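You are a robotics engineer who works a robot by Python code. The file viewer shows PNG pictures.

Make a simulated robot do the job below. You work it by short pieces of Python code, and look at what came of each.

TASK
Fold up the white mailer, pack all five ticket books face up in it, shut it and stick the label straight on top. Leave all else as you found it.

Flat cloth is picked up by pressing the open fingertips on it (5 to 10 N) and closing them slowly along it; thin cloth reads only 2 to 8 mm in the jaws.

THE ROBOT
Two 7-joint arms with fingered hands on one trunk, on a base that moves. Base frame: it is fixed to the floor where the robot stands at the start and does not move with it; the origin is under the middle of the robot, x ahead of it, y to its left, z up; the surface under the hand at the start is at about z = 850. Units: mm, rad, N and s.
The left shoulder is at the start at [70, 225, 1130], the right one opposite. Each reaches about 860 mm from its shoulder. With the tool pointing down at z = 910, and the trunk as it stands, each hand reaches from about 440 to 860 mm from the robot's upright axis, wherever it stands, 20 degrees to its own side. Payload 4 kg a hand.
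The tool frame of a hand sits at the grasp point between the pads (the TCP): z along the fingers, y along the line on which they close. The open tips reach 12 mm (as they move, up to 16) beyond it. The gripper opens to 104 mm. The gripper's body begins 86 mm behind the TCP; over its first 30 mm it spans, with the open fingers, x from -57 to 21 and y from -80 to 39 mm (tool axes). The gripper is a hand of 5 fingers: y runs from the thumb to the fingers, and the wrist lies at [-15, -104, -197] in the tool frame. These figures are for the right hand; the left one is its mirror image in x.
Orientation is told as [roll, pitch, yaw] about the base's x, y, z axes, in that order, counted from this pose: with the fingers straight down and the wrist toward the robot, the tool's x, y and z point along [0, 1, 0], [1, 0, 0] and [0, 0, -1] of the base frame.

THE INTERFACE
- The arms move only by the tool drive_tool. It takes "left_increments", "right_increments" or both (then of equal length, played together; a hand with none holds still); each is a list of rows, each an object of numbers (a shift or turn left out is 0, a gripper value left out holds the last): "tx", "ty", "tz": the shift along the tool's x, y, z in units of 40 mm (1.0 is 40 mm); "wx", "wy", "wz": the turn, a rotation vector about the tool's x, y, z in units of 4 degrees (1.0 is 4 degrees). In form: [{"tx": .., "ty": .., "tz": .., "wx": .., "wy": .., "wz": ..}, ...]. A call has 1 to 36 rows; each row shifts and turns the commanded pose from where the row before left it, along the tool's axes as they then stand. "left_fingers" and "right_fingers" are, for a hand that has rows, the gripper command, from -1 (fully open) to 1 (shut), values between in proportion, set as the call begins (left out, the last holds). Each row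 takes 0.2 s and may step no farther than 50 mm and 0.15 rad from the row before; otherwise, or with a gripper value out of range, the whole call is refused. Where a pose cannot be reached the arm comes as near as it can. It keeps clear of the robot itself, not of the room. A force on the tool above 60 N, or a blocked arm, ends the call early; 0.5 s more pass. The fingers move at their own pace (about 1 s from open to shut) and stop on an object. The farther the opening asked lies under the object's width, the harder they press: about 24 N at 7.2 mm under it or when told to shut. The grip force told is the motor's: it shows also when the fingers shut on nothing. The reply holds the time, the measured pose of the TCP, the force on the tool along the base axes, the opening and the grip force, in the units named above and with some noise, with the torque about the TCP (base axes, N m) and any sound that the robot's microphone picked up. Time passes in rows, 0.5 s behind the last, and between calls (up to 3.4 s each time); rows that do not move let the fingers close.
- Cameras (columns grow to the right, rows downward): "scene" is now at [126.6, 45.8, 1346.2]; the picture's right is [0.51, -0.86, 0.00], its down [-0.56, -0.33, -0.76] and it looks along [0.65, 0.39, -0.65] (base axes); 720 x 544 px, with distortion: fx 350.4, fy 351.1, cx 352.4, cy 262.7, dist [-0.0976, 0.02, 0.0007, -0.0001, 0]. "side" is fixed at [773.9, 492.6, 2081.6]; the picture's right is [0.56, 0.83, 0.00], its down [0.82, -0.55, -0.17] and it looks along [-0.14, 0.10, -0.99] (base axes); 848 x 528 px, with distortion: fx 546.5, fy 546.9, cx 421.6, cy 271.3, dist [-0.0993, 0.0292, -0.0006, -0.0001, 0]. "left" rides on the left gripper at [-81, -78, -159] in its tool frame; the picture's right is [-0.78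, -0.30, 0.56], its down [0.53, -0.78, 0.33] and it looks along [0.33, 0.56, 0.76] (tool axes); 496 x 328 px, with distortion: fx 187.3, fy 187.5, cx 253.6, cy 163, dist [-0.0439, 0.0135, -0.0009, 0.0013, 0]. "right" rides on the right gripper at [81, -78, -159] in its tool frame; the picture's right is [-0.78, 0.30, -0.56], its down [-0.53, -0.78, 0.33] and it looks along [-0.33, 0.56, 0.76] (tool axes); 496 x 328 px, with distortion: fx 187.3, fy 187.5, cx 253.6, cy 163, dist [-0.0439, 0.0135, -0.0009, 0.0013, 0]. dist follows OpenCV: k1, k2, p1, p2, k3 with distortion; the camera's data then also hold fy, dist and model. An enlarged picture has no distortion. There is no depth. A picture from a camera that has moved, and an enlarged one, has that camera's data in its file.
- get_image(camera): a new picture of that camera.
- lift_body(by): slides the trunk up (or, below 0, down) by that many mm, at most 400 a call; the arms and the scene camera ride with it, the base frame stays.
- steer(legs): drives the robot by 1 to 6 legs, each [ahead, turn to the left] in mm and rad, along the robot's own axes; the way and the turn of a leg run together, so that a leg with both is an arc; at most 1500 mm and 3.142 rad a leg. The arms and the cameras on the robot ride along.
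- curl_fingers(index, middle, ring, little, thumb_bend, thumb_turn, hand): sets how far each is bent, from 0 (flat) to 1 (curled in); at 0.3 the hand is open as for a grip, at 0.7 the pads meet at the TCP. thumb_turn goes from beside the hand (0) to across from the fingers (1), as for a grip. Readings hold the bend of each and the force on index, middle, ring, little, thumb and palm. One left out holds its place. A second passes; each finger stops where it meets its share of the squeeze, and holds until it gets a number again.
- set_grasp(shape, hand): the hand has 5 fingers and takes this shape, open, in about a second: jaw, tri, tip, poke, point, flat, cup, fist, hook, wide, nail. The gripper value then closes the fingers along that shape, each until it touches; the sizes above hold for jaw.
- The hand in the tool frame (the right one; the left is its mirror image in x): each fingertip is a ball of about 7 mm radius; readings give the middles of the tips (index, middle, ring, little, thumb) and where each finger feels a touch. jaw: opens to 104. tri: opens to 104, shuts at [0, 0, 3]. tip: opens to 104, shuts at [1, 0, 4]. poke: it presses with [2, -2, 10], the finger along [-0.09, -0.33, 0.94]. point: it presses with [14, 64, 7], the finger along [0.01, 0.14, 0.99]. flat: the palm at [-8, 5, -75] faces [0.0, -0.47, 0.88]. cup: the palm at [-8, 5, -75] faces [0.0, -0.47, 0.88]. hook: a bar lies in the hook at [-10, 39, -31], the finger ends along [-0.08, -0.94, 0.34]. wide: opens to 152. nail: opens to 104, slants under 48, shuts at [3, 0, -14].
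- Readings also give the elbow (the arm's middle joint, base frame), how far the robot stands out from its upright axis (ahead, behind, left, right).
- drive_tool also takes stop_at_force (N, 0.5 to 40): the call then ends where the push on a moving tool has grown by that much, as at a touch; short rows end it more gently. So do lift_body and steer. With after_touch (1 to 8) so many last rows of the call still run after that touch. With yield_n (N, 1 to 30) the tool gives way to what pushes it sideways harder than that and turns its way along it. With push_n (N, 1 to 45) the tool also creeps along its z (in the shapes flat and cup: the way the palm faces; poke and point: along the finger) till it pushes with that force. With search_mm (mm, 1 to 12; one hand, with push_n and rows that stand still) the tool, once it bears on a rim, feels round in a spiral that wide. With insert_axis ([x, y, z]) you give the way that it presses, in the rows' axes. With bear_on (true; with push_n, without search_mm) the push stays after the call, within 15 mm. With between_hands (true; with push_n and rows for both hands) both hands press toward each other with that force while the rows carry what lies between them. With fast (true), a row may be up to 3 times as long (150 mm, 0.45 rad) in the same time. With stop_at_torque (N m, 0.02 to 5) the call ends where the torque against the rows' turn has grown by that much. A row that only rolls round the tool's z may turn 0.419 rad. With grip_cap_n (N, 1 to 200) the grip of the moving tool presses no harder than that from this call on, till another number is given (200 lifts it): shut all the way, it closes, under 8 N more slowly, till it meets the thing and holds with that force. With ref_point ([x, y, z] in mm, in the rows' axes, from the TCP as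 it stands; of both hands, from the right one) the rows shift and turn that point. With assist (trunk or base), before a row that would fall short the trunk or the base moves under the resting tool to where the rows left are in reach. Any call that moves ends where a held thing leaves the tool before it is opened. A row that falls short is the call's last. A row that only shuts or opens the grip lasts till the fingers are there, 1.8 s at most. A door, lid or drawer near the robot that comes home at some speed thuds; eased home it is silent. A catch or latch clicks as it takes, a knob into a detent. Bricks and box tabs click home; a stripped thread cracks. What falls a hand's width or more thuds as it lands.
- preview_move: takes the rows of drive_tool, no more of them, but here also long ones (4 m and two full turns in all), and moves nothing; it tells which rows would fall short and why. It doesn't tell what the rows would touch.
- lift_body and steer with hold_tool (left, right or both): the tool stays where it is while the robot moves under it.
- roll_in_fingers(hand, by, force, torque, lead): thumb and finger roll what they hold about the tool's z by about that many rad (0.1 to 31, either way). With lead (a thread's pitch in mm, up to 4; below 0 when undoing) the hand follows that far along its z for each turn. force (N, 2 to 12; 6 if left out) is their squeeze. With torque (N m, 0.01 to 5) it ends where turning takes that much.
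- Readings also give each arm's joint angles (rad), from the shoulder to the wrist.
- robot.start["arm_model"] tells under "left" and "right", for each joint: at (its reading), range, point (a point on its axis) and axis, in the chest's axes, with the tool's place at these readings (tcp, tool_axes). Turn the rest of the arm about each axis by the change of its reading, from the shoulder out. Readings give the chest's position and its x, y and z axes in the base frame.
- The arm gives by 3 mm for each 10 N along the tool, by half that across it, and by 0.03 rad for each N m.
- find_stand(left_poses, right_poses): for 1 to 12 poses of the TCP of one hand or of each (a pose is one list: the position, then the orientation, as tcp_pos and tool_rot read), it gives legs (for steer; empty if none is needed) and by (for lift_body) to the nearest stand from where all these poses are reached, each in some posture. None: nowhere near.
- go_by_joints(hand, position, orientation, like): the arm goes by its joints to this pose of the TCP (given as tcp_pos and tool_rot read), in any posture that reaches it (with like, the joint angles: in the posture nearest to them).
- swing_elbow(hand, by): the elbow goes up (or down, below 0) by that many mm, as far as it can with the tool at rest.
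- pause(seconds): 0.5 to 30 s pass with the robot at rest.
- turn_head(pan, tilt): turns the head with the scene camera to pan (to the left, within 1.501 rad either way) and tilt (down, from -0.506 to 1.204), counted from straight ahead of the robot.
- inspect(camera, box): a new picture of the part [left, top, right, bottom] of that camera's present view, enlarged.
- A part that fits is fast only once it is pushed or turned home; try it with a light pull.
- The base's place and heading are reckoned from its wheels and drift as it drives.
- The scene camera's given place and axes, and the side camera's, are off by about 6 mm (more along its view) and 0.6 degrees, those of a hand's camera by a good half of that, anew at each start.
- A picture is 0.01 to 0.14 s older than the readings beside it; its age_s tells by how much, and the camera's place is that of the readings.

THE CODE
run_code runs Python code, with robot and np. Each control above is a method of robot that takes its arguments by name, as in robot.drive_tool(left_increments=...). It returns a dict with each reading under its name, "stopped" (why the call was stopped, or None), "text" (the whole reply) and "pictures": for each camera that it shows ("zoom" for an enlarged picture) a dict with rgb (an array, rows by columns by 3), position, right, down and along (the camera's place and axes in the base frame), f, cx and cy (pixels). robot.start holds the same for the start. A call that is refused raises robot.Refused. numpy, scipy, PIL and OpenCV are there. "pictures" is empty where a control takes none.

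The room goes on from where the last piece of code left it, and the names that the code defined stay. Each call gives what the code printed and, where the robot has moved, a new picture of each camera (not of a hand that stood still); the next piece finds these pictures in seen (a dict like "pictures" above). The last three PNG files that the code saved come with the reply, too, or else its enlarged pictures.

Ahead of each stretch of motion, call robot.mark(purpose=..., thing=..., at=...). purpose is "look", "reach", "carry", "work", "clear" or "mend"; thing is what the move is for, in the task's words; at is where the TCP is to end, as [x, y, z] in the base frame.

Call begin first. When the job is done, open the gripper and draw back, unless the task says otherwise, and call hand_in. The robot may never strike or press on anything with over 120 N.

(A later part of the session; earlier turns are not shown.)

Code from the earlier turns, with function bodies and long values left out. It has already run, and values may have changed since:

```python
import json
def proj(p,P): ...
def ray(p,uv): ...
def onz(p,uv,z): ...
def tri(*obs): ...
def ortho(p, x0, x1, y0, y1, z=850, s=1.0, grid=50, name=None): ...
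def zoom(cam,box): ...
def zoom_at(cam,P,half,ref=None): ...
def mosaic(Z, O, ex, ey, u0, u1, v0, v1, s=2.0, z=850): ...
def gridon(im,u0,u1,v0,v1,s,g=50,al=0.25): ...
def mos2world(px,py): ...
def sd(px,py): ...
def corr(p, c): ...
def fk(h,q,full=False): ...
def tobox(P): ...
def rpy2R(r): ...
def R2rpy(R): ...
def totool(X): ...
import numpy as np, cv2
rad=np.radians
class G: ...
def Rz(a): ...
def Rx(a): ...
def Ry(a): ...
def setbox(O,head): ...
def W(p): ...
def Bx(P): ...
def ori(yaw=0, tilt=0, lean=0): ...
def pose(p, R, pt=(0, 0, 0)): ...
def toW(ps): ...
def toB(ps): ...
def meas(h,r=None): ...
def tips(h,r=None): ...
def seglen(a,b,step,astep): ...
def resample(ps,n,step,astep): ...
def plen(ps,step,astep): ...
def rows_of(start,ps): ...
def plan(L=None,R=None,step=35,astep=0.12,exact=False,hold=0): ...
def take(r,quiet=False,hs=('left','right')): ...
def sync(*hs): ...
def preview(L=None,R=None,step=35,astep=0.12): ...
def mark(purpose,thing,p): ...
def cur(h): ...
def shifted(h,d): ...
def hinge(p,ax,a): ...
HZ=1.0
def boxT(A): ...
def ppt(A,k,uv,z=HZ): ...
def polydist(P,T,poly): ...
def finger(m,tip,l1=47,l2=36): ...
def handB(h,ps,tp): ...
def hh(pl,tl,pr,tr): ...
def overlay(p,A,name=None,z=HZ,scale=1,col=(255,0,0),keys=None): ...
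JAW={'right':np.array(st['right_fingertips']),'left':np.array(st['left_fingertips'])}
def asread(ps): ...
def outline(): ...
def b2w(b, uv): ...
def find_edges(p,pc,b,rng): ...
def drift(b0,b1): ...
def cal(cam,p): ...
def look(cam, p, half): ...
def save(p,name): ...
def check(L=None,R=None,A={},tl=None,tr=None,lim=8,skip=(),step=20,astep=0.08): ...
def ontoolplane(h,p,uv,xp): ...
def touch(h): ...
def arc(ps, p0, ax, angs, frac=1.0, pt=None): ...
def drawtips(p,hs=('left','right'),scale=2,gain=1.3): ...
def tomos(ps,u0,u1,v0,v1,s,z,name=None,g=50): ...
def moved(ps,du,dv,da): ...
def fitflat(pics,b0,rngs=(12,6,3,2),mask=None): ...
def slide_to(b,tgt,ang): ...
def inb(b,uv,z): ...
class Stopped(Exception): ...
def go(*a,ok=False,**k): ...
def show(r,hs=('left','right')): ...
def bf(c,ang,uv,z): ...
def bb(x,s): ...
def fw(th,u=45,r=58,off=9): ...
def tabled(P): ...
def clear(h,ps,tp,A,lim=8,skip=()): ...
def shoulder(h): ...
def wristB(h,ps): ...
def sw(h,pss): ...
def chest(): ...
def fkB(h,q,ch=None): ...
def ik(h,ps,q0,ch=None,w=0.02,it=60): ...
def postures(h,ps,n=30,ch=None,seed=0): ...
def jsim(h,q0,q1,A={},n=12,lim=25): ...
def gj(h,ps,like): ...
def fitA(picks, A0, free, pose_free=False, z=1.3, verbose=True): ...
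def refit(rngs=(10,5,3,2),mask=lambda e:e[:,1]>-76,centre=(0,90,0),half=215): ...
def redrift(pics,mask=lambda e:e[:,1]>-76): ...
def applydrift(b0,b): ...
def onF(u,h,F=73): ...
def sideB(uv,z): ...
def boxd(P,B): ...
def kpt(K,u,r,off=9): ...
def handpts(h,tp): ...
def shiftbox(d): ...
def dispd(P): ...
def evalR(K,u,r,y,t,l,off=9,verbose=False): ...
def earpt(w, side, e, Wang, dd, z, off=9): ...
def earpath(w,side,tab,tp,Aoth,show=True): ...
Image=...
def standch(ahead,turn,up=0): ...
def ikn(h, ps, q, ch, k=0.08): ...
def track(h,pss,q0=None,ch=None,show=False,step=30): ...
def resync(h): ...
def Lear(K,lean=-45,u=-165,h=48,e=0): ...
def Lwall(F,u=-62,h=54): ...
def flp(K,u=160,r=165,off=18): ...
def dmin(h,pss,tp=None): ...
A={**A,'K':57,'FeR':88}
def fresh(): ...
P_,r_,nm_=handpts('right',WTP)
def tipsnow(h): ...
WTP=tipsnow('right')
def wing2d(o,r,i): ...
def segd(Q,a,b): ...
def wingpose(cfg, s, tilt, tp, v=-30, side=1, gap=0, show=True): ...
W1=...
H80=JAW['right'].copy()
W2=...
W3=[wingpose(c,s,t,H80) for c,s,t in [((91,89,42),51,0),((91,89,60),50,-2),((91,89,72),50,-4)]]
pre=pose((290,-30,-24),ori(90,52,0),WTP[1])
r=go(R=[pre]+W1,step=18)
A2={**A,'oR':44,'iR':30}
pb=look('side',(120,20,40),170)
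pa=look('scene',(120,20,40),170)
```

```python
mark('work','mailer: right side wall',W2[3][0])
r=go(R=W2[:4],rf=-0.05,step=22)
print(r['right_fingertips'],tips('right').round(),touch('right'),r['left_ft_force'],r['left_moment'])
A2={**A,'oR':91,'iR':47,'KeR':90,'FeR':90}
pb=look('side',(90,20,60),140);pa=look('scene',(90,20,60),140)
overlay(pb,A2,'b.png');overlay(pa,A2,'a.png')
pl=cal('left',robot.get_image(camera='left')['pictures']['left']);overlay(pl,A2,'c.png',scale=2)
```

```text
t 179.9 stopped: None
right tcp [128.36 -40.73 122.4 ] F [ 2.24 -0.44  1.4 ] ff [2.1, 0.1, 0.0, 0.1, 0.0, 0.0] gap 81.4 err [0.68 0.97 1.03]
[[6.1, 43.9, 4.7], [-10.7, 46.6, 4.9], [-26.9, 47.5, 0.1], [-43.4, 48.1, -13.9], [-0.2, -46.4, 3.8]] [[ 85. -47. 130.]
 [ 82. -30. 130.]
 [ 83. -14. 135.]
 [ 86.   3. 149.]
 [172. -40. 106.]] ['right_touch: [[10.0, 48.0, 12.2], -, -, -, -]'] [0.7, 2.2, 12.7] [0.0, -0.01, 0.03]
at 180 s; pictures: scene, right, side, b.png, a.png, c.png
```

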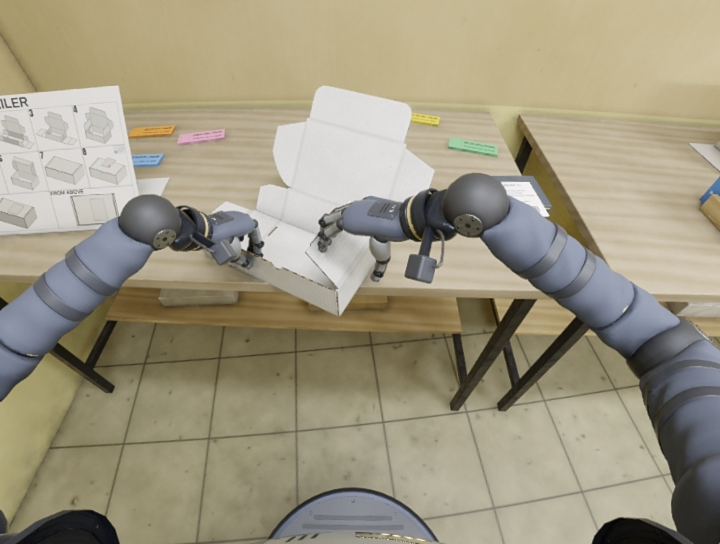

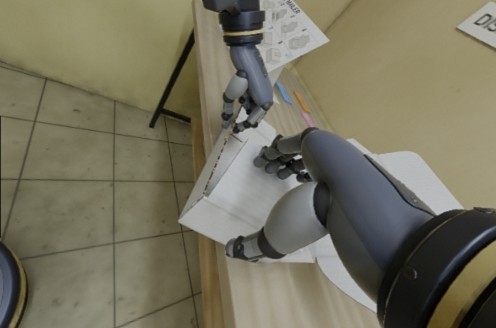

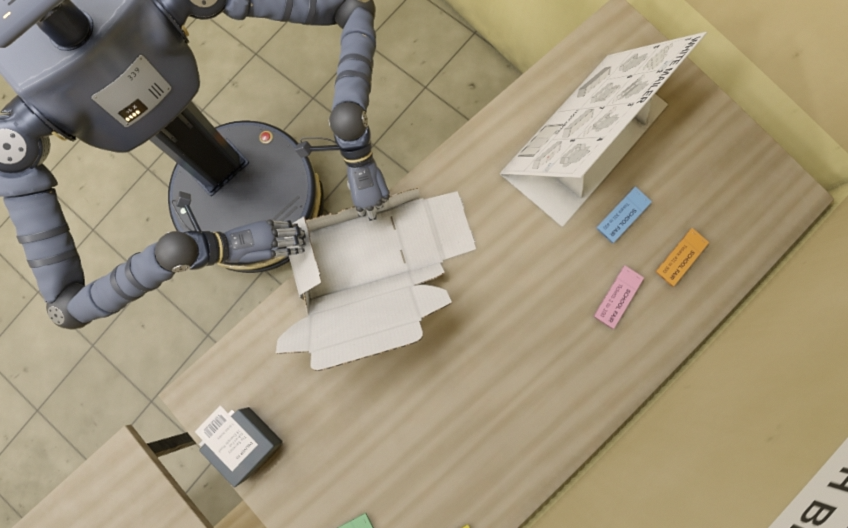

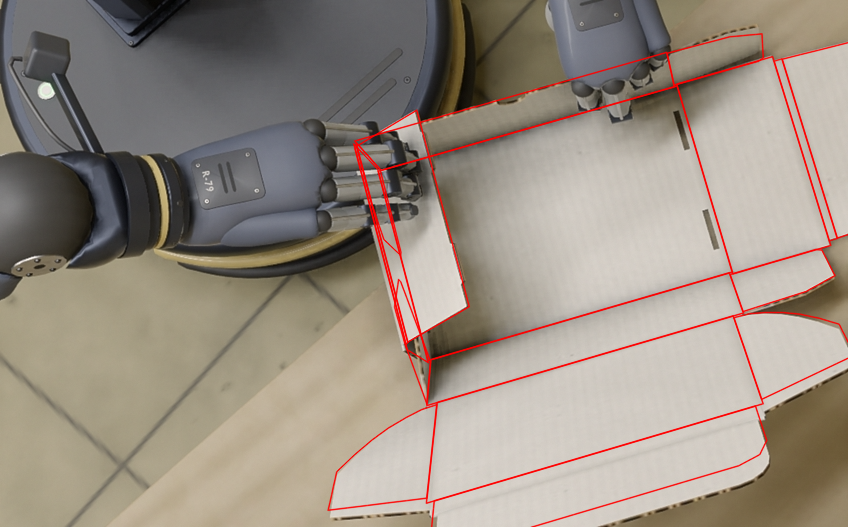

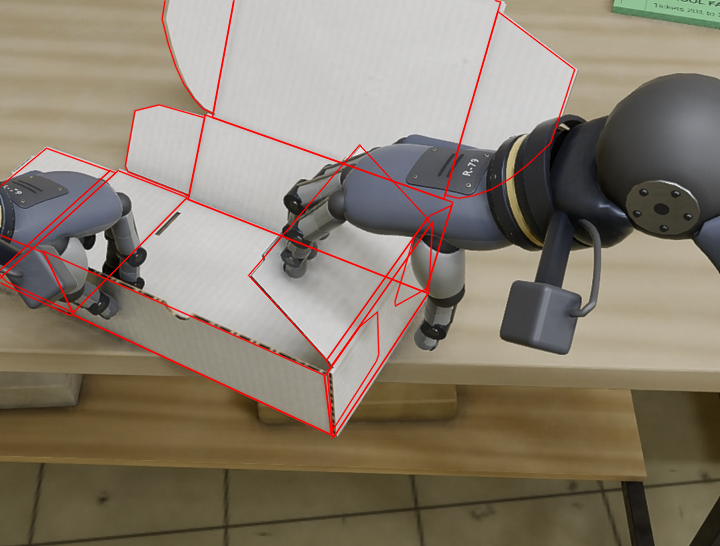

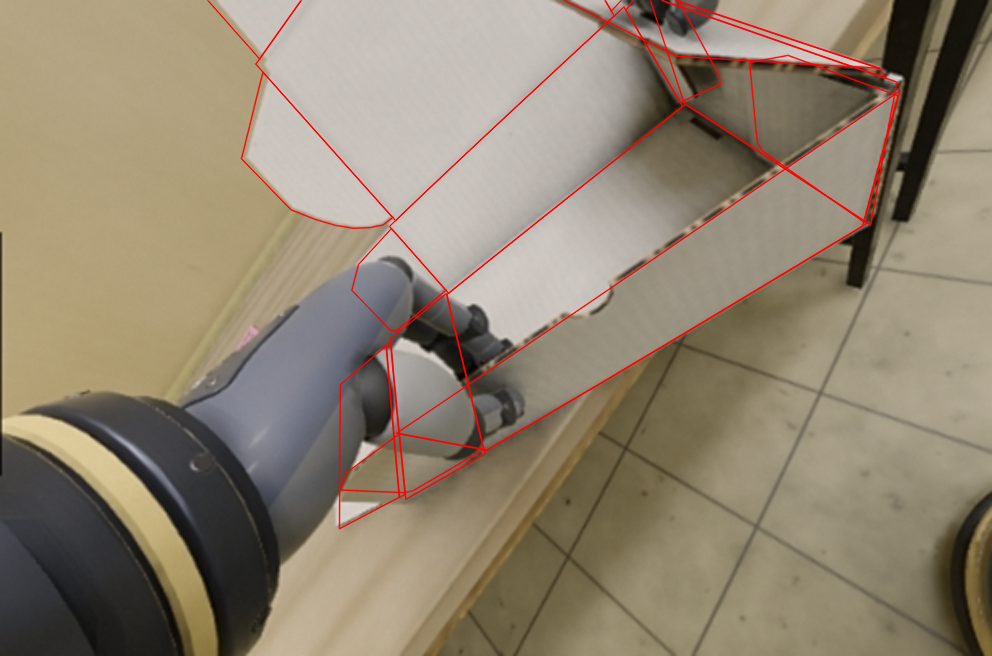

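```python
mark('work','mailer: right side wall',W2[5][0])
r=go(R=W2[4:6],step=10)
print(tips('right').round(),touch('right'),r['left_ft_force'],r['left_moment'])
A2={**A,'oR':91,'iR':98,'KeR':100,'FeR':90,'K':75}
pb=look('side',(90,20,60),140);pa=look('scene',(90,20,60),140)
save(pb,'b.png');save(pa,'a.png')
pl=cal('left',robot.get_image(camera='left')['pictures']['left']);overlay(pl,A2,'c.png',scale=2)
```

```text
t 181.5 stopped: None
right tcp [105.79 -42.02  89.  ] F [ 4.18  0.07 10.7 ] ff [0.1, 10.9, 0.1, 0.1, 0.1, 0.0] gap 80.9 err [-0.7  -0.32  6.43]
[[ 59. -48.  91.]
 [ 60. -31.  91.]
 [ 59. -15.  95.]
 [ 60.   1. 109.]
 [153. -42.  79.]] ['right_touch: [-, [-9.1, 44.7, 11.5], -, -, -]'] [-0.7, -1.2, 9.9] [-0.02, -0.04, 0.02]
at 181 s; pictures: scene, right, side, b.png, a.png, c.png
```

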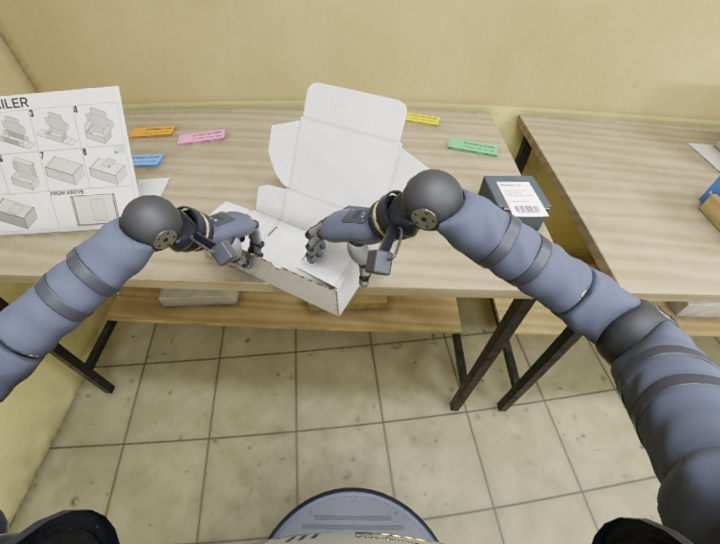

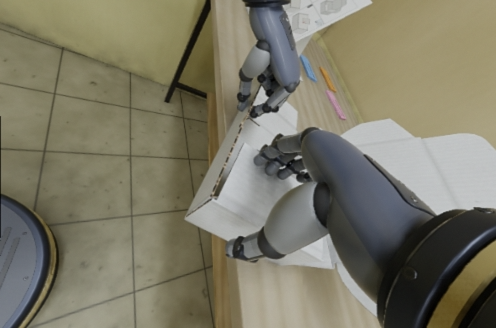

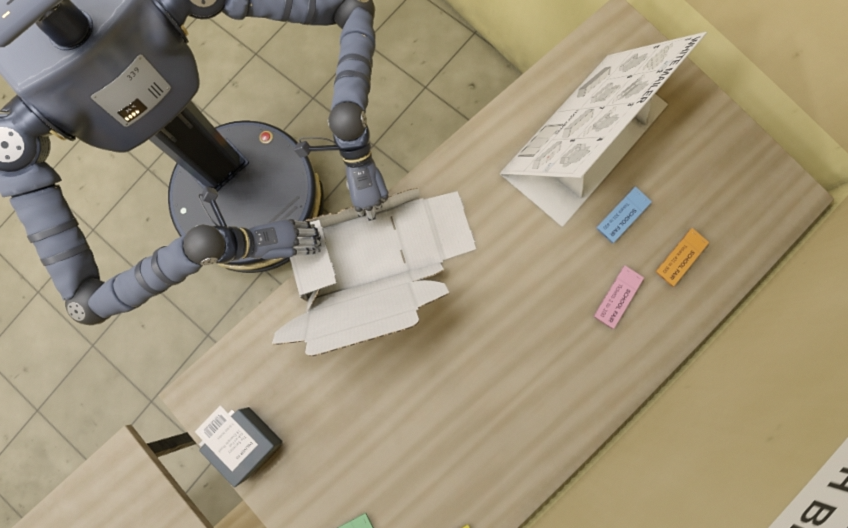

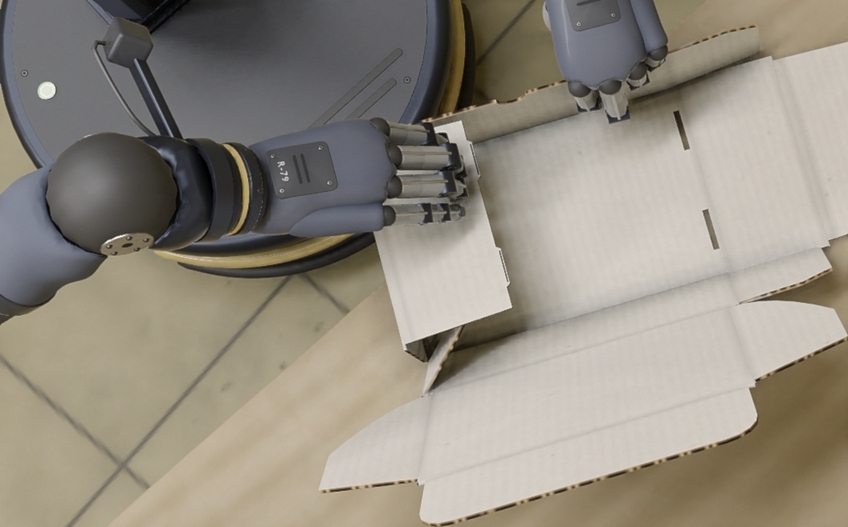

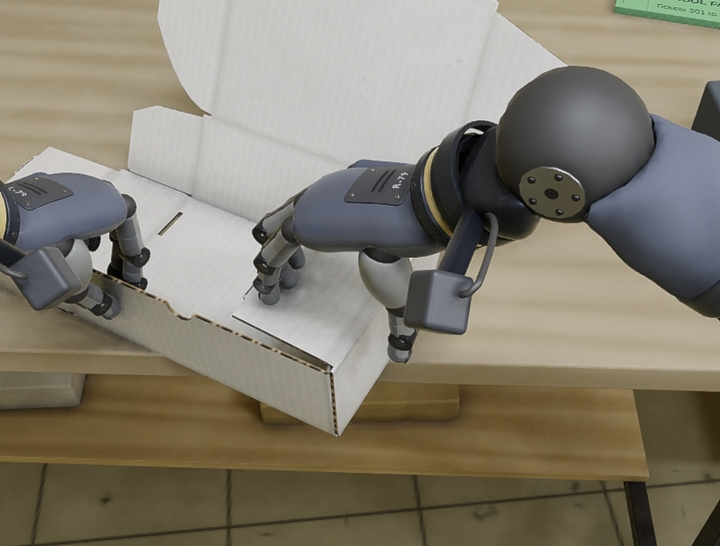

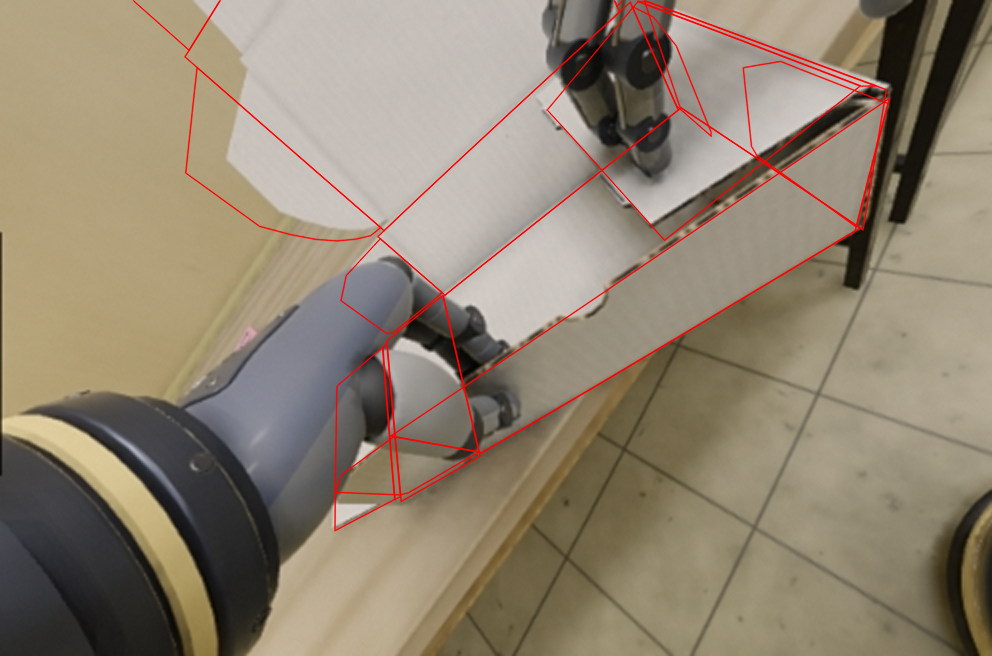

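```python
pc=look('scene',(20,150,180),200)
A1,d=fitA([(pb,'KeR',(118.3,152),(427,394)),(pb,'flR',(177.7,275.5),(320,490)),(pb,'flR',(177.7,221.2),(329,457)),(pb,'base',(-114.6,-41),(682,130)),(pb,'base',(-114.6,41),(711,229)),(pa,'base',(-114.6,41),(170,223)),(pa,'F',(118.3,-154),(330,372)),(pa,'F',(118.3,-77),(337,436)),(pa,'KeL',(-191,136.7),(134,108)),(pb,'iR',(279.8,72),(511,307)),(pa,'iR',(279.8,-72),(233,313)),(pb,'KeR',(166.5,149.3),(460,329))],{**A,'K':62,'KeR':130,'oR':91,'iR':88},['K','lid','F','oR','iR','KeR'],pose_free=True)
shiftbox(d);A=A1;overlay(pc,A,'a.png');overlay(pb,A,'b.png')
print(Bx(G.edge),shoulder('left'),shoulder('right'),ppt(A,'tuck',(0,377)),ppt(A,'KeR',(191,136.7)),ppt(A,'KeR',(166.5,149.3)))
print(tabled(np.array([[60,-31,-5.]])))
```

```text
{'K': 64.5, 'lid': -3.3, 'F': 88.6, 'oR': 91.2, 'iR': 87.2, 'KeR': 137.0} pose [-0.   0.6  0. ] res mm [3.3 0.4 1.3 0.8 0.9 1.5 1.4 3.2 3.9 1.3 0.7 5.4]
[[-276.06 -194.93    0.  ]
 [ 443.43  157.47    0.  ]] [ 130.08 -514.52  322.11] [ 530.13 -308.42  321.43] [  0.   217.4  266.01] [65.09 57.94 76.2 ] [83.02 78.43 80.4 ]
[0.6]
at 181 s; pictures: a.png, b.png
```

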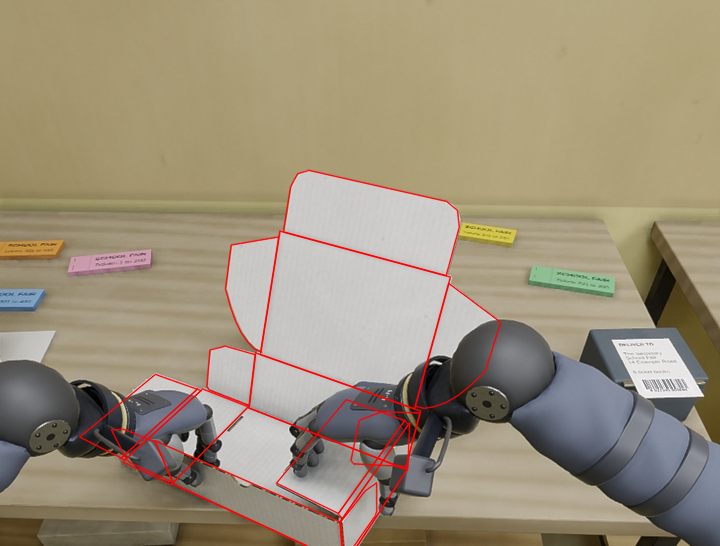

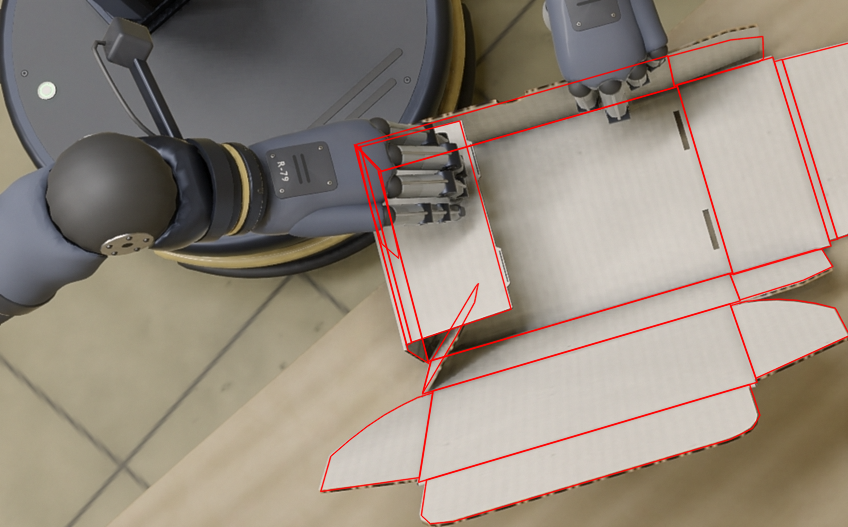

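```python
resync('left');resync('right')
T60=np.array([[-9,36.5,4.5],[9,36.5,4.5],[25,-6,-59],[37,-8,-65],[0,-37,2.5]]);Lt=np.array([0,36.5,4.5])
def topedge(K,lid): return ppt({'K':K,'lid':lid},'tuck',(0,377))
Lup=[shifted('left',(0,-3,60))]
Lgo=[pose((-30,40,215),ori(-3,12,0),Lt),pose((0,175,305),ori(0,18,0),Lt),pose((5,232,292),ori(0,18,0),Lt),pose((5,238,244),ori(0,18,0),Lt)]
Lpull=[pose(topedge(K,l)+[5,9,-24],ori(0,t,0),Lt) for K,l,t in ((66,0,16),(72,3,12),(79,5,8),(86,7,4))]
print([p[0].round() for p in Lup+Lgo+Lpull],sw('left',Lup+Lgo+Lpull))
check(L=Lup+Lgo,A=A,tl=T60,lim=16,skip=('F',))
for (K,l),ps in zip(((66,0),(72,3),(79,5),(86,7)),Lpull): print(K,clear('left',ps,T60,{**A,'K':K,'lid':l},lim=12),hh(ps,T60,cur('right'),G.r['right_fingertips']))
Rsh=shifted('right',(1,20,7.5));print(cur('right')[0],Rsh[0],clear('right',Rsh,G.r['right_fingertips'],{**A,'K':90,'lid':8},lim=40,skip=('iR','rR','oR','F','FeR','KeR')))
preview(L=Lup+Lgo+Lpull)
```

```text
left aim - reading [-2.3 -0.3 -8.5]
right aim - reading [ 0.5  0.8 -6.5]
[array([-62., -81., 102.]), array([-32.,   3., 212.]), array([  0., 139., 298.]), array([  5., 196., 285.]), array([  5., 202., 237.]), array([  5., 172., 245.]), array([  5., 131., 262.]), array([  5.,  87., 274.]), array([  5.,  43., 278.])] [379, 423, 531, 580, 578, 556, 534, 509, 484]
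24 hands (86.2, 'indexT', 'ring1', 5) [(('left', 'ring1', 'tuck'), (0.6, 23)), (('left', 'ring2', 'tuck'), (1.6, 23)), (('left', 'index2', 'tuck'), (8.5, 23)), (('left', 'index3', 'tuck'), (9.4, 22)), (('left', 'middle3', 'tuck'), (9.7, 22)), (('left', 'middle2', 'tuck'), (10.2, 23)), (('left', 'middleT', 'tuck'), (10.3, 22)), (('left', 'indexT', 'tuck'), (10.3, 22))]
66 {('index2', 'tuck'): -1.9, ('middle2', 'tuck'): -0.1, ('index1', 'tuck'): 2.6, ('index3', 'tuck'): 3.8, ('middle1', 'tuck'): 4.3, ('middle3', 'tuck'): 4.7, ('ring1', 'tuck'): 9.2} (128.2, 'cam', 'wrist')
72 {('index2', 'tuck'): -0.4, ('middle2', 'tuck'): 1.3, ('index3', 'tuck'): 3.2, ('index1', 'tuck'): 4.0, ('middle3', 'tuck'): 4.2, ('middle1', 'tuck'): 5.9, ('middleT', 'tuck'): 6.9} (129.8, 'th2', 'palm')
79 {('index2', 'tuck'): 0.8, ('middle2', 'tuck'): 2.3, ('index3', 'tuck'): 2.5, ('middle3', 'tuck'): 3.3, ('middleT', 'tuck'): 3.5, ('indexT', 'tuck'): 3.5, ('index1', 'tuck'): 5.5} (116.3, 'th2', 'palm')
86 {('middleT', 'tuck'): -0.3, ('indexT', 'tuck'): -0.3, ('index3', 'tuck'): 0.1, ('middle3', 'tuck'): 0.4, ('index2', 'tuck'): 0.4, ('middle2', 'tuck'): 1.5, ('ring1', 'tuck'): 6.0} (112.9, 'th2', 'palm')
[106.26 -41.9   82.52] [107.26 -21.9   90.02] {('palm', 'lid'): 20.8, ('palm', 'flR'): 21.2, ('little1', 'lid'): 28.0, ('flange', 'flR'): 30.5, ('little1', 'flR'): 30.5, ('little2', 'lid'): 35.6, ('palm', 'tuck'): 35.6}
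19 rows: every row is in reach
left fingertips at the last pose, as now bent (base frame): [[523.0, 464.0, 1124.0], [529.0, 482.0, 1124.0], [520.0, 499.0, 1193.0], [521.0, 511.0, 1197.0], [515.0, 477.0, 1125.0]]
at 181 s; pictures: scene, side
```

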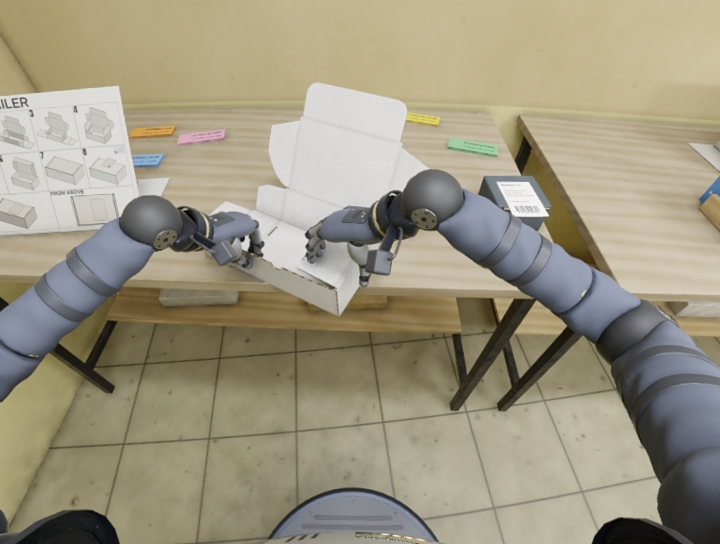

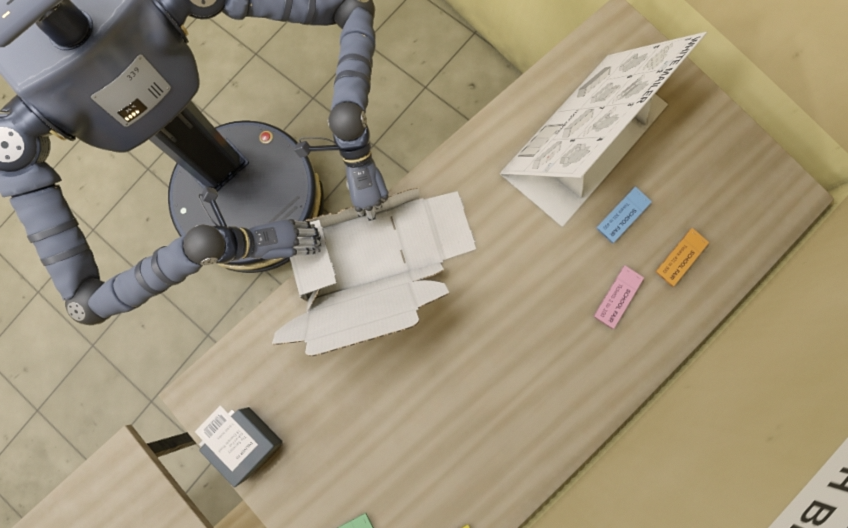

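```python
mark('mend','mailer: right back ear',Rsh[0])
r=go(R=[shifted('right',(1,2,7.5)),Rsh],step=8)
print(tips('right')[:3].round(),touch('right'))
Lgo[-1]=pose((5,235,247),ori(0,18,0),Lt)
mark('mend','mailer: back wall and lid',Lgo[-1][0])
r=go(L=[shifted('left',(0,0,8))],lf=-0.15,step=4,ok=True)
r=go(L=Lup+Lgo,step=42)
print(r['left_fingertips'],r['right_ft_force'])
pc=look('scene',(20,100,150),220);overlay(pc,A,'a.png')
pb=look('side',(50,60,100),200);overlay(pb,A,'b.png')
```

```text
t 182.8 stopped: None
right tcp [105.95 -22.93  91.3 ] F [-1.28 -1.25  2.2 ] ff [0.0, 2.8, 0.0, 0.0, 0.0, 0.0] gap 84.6 err [-1.31 -1.03  1.28]
[[ 60. -29.  92.]
 [ 54. -12.  94.]
 [ 59.   4.  96.]] ['right_touch: [-, [-9.3, 51.5, 11.4], -, -, -]']
t 183.8 stopped: None
left tcp [-62.37 -78.36  50.6 ] F [-0.73 -0.02 -0.1 ] ff [0.2, 0.0, 0.0, 0.1, 0.1, 0.0] gap 17.5 err [-0.25  0.04  0.22]
t 186.7 stopped: None
left tcp [  4.   200.83 236.2 ] F [ 0.28 -0.23 -0.1 ] ff [0.0, 0.0, 0.1, 0.0, 0.0, 0.1] gap 59.0 err [-1.    1.93 -3.8 ]
[[-9.3, 36.9, 3.9], [8.6, 36.3, 3.9], [25.3, -7.6, -54.9], [35.9, -7.6, -61.3], [-0.6, -38.2, 2.4]] [0.2, 1.1, 3.1]
at 187 s; pictures: scene, right, left, side, a.png, b.png
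```

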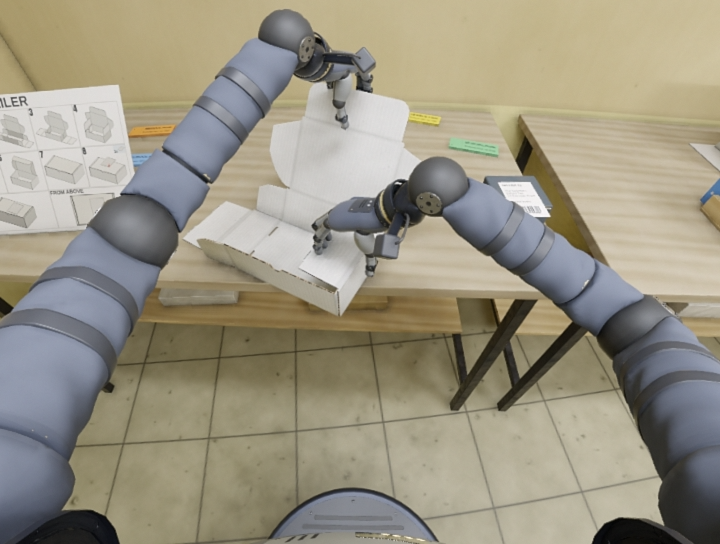

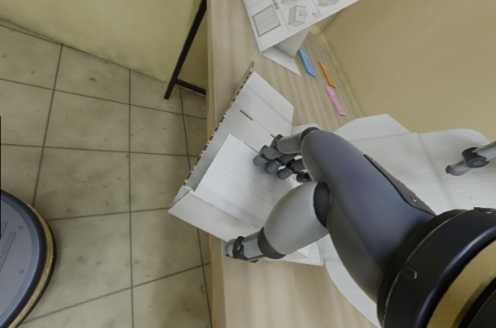

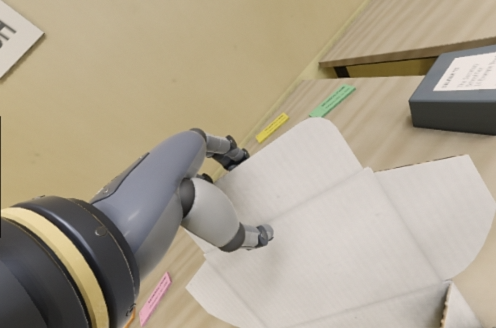

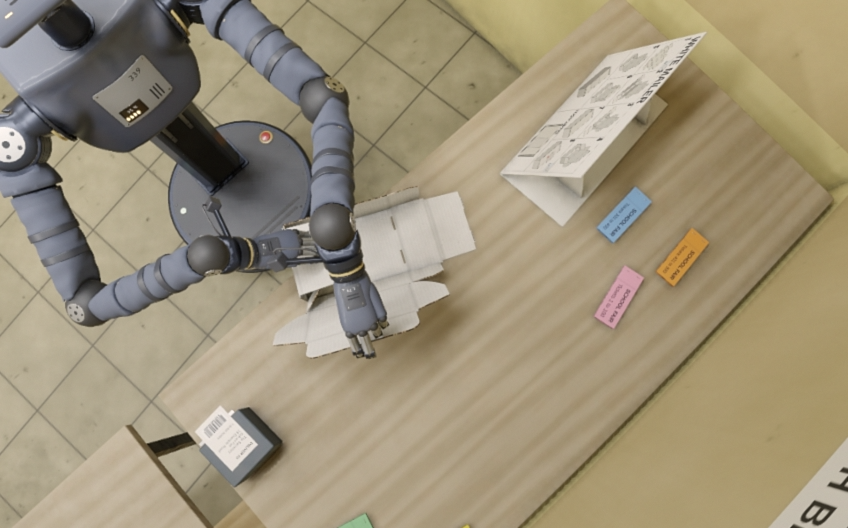

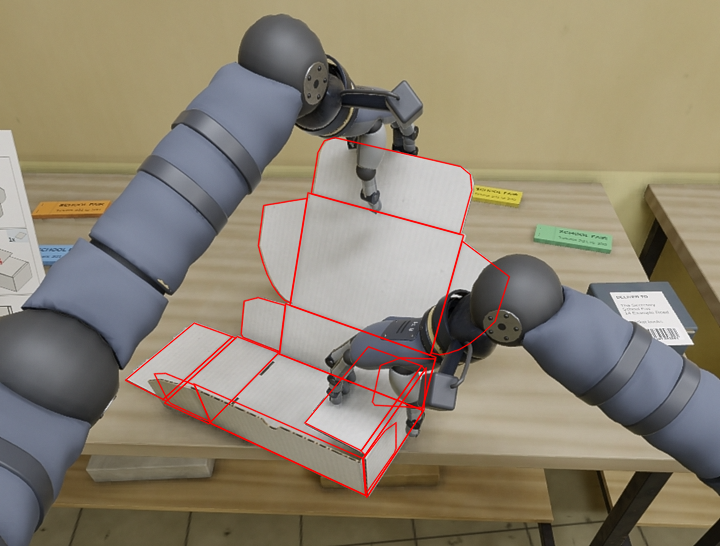

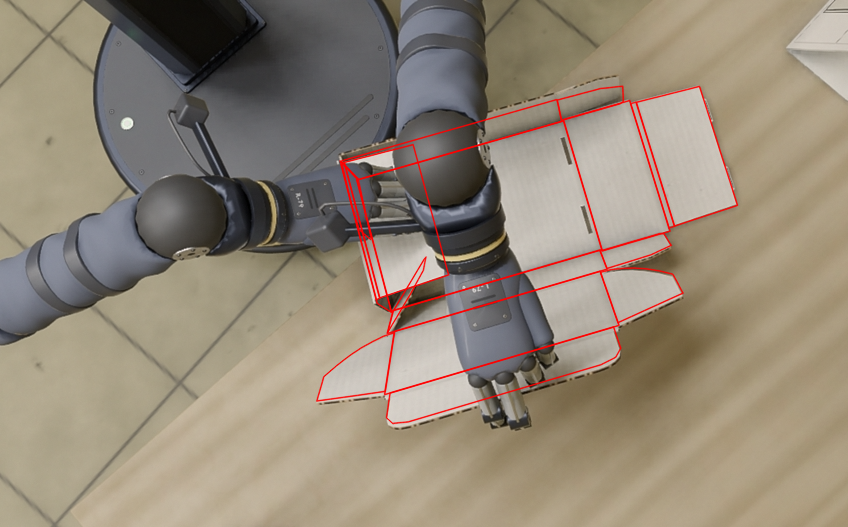

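```python
mark('mend','mailer: back wall and lid',Lpull[-1][0])
r=go(L=Lpull,step=20)
print(r['right_ft_force'],tips('right')[:3].round())
pc=look('scene',(50,40,90),150);save(pc,'a.png')
pb=look('side',(80,40,70),130);save(pb,'b.png')
pr_=robot.get_image(camera='right')['pictures']['right'];Image.fromarray(cv2.resize(pr_['rgb'],None,fx=2,fy=2,interpolation=cv2.INTER_CUBIC)).save('c.png')
```

```text
t 188.9 stopped: None
left tcp [  4.37  45.06 278.  ] F [-0.4   0.61  0.2 ] ff [0.0, 0.4, 0.1, 0.0, 0.1, 0.0] gap 59.1 err [-0.63  2.03 -0.45]
[0.1, 0.0, 0.5] [[ 60. -27.  90.]
 [ 60.  -9.  90.]
 [ 59.   6.  94.]]
at 189 s; pictures: scene, left, side, a.png, b.png, c.png
```

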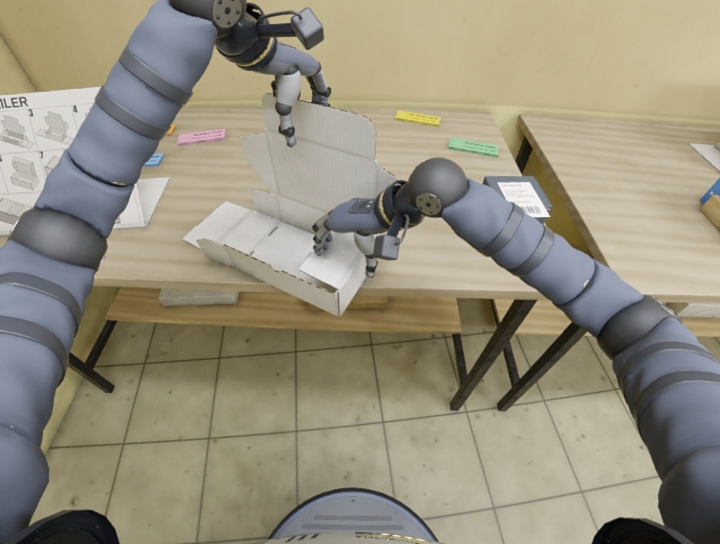

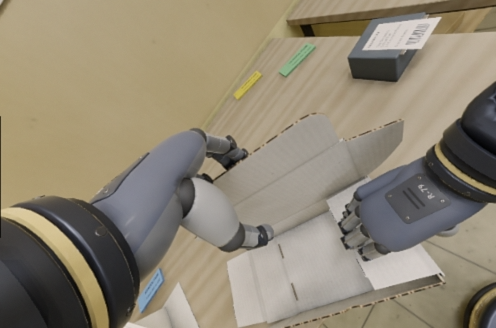

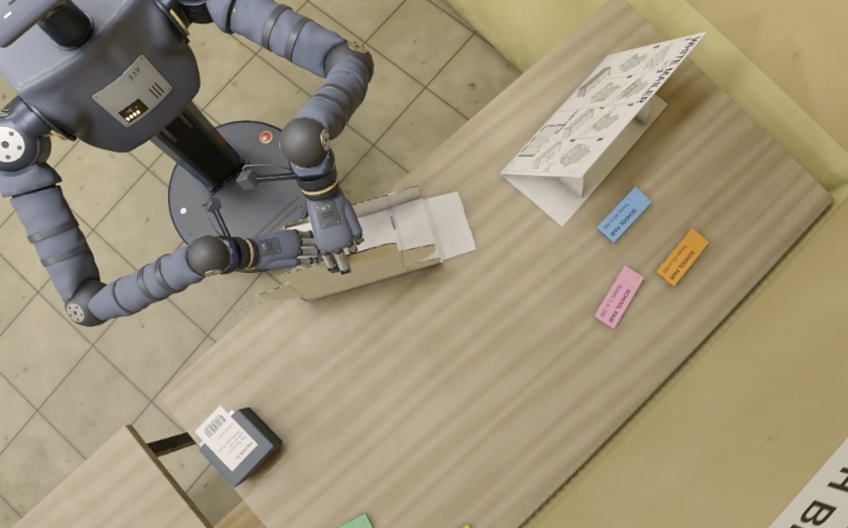

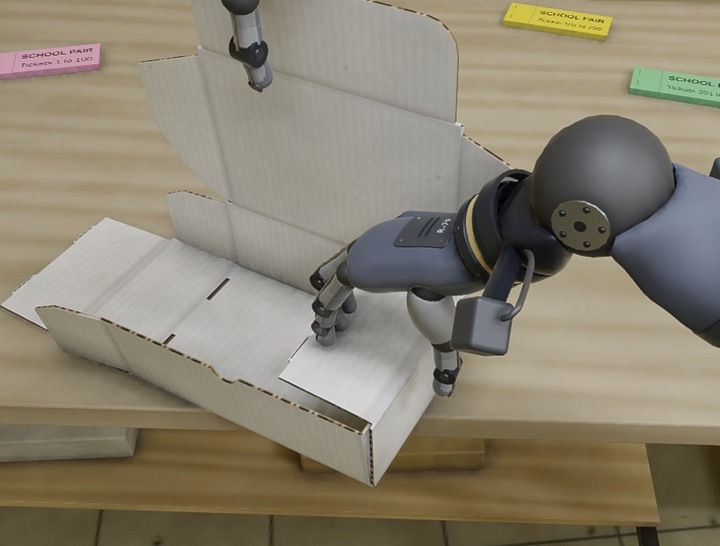

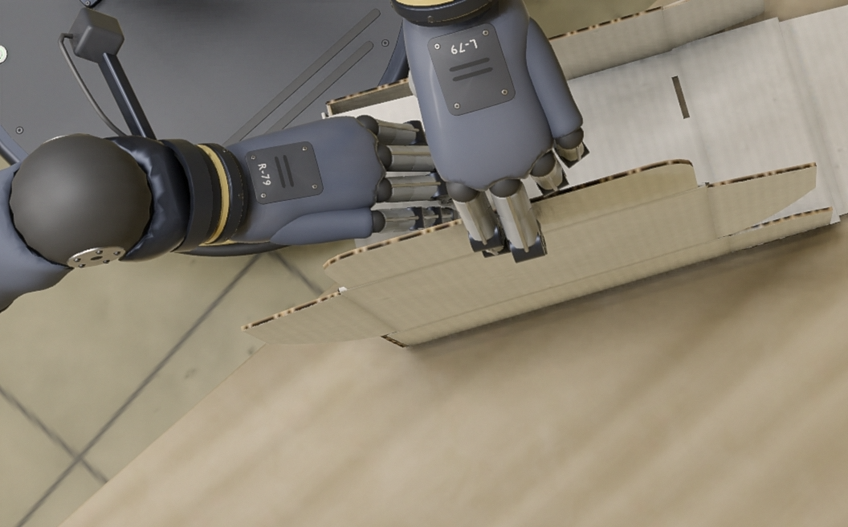

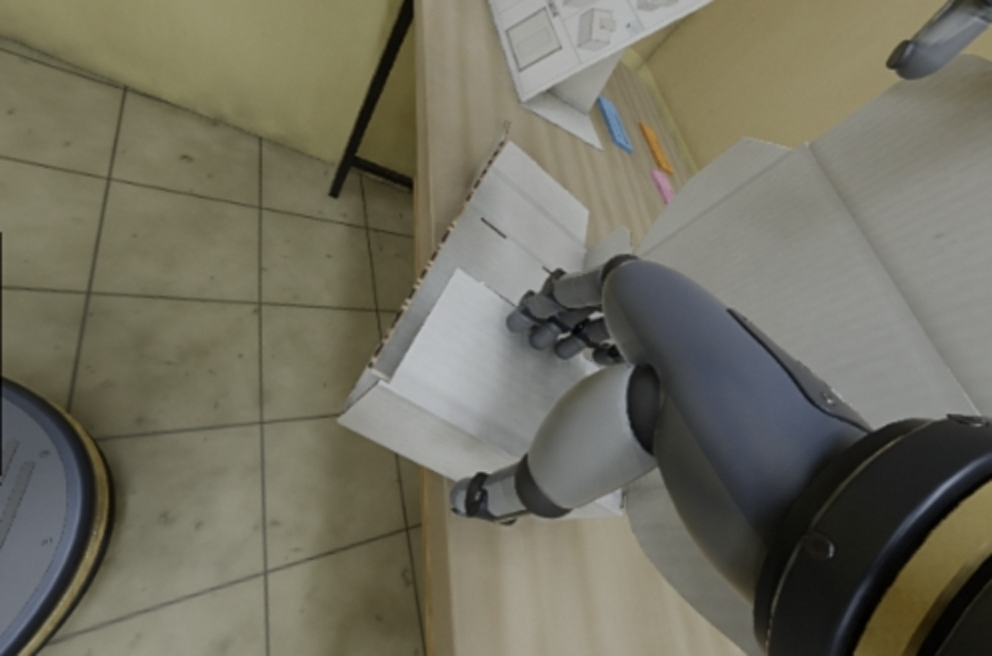

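```python
A1,d=fitA([(pb,'flR',(177.7,275.5),(243,327)),(pb,'flL',(-177.7,275.5),(815,165)),(pb,'KeL',(-191,136.7),(830,210)),(pb,'base',(-114.6,-41),(681,97)),(pb,'K',(118.3,77),(404,347)),(pc,'base',(-114.6,41),(217,289)),(pc,'F',(118.3,-154),(364,430)),(pc,'F',(118.3,-77),(372,486)),(pc,'KeL',(-191,136.7),(167,193)),(pc,'iR',(279.8,-72),(279,378)),(pc,'iL',(-279.8,72),(106,218)),(pc,'flL',(-177.7,275.5),(139,61))],{**A,'K':88,'KeR':90,'oR':91,'iR':88},['K','lid','F','oR','iR'],pose_free=True)
shiftbox(d);A=A1;overlay(pc,A,'a.png')
def Hgap(g,h='right'):
    T=JAW[h].copy();T[:,1]=np.sign(T[:,1])*(7+(abs(T[:,1])-7)*g/104);T[:4,2]+=1.5;T[4,2]+=1.5;return T
W3=[wingpose((91,88,26),52,3,Hgap(81),v=-8)]
W4=[wingpose((90,89,42),52,0,Hgap(50),v=-7),wingpose((90,89,60),51,0,Hgap(36),v=-7),wingpose((90,89,76),50,0,Hgap(21),v=-7)]
for ps,g in zip(W3+W4,(81,50,36,21)): print(clear('right',ps,Hgap(g),{**A,'iR':150},lim=22,skip=('iR','rR','FeR','KeR')))
```

```text
{'K': 87.8, 'lid': 4.7, 'F': 87.1, 'oR': 90.1, 'iR': 91.5} pose [ 1.3 -0.3 -0.2] res mm [2.4 0.1 0.9 1.3 3.6 2.1 0.2 1.4 0.6 0.  1.2 1.6]
(91, 88, 26) tip [62. 65.] off 8.4 by middleT outer th1 27.0 tcp [110. -20.  68.]
(90, 89, 42) tip [69. 52.] off 8.4 by middleT outer th2 4.0 tcp [101. -19.  57.]
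(90, 89, 60) tip [81. 40.] off 8.3 by middleT outer th2 1.0 tcp [106. -19.  46.]
(90, 89, 76) tip [93. 34.] off 8.4 by middleT outer th2 -1.0 tcp [111. -19.  39.]
{}
{('th2', 'oR'): 4.4, ('thumbT', 'oR'): 4.4, ('th1', 'oR'): 6.9}
{('th2', 'oR'): 1.7, ('thumbT', 'oR'): 1.7, ('th1', 'oR'): 7.2}
{('thumbT', 'oR'): -0.9, ('th2', 'oR'): -0.9, ('th1', 'oR'): 7.9, ('littleT', 'oR'): 19.2, ('indexT', 'oR'): 19.3, ('ringT', 'oR'): 19.5, ('middleT', 'oR'): 19.5}
at 189 s; pictures: a.png
```

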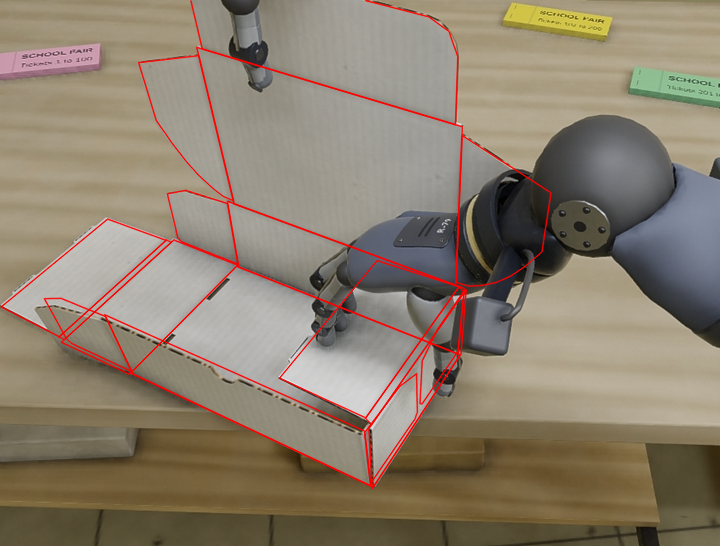

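```python
mark('work','mailer: right side wall',W3[0][0])
r=go(R=W3,step=8,stop_at_force=6)
print(tips('right').round(),touch('right'))
pc=look('scene',(80,10,60),120);overlay(pc,{**A,'iR':114},'a.png')
pb=look('side',(80,10,70),130);overlay(pb,{**A,'iR':114},'b.png')
```

```text
t 190.2 stopped: None
right tcp [107.97 -19.82  69.4 ] F [-0.06 -0.13  2.9 ] ff [0.2, 2.1, 0.0, 0.0, 0.0, 0.0] gap 82.8 err [-1.59 -0.12  1.04]
[[ 62. -26.  67.]
 [ 61.  -9.  68.]
 [ 60.   7.  71.]
 [ 60.  23.  85.]
 [156. -19.  64.]] ['right_touch: [-, [-11.4, 48.6, 12.0], -, -, -]']
at 190 s; pictures: scene, right, side, a.png, b.png
```

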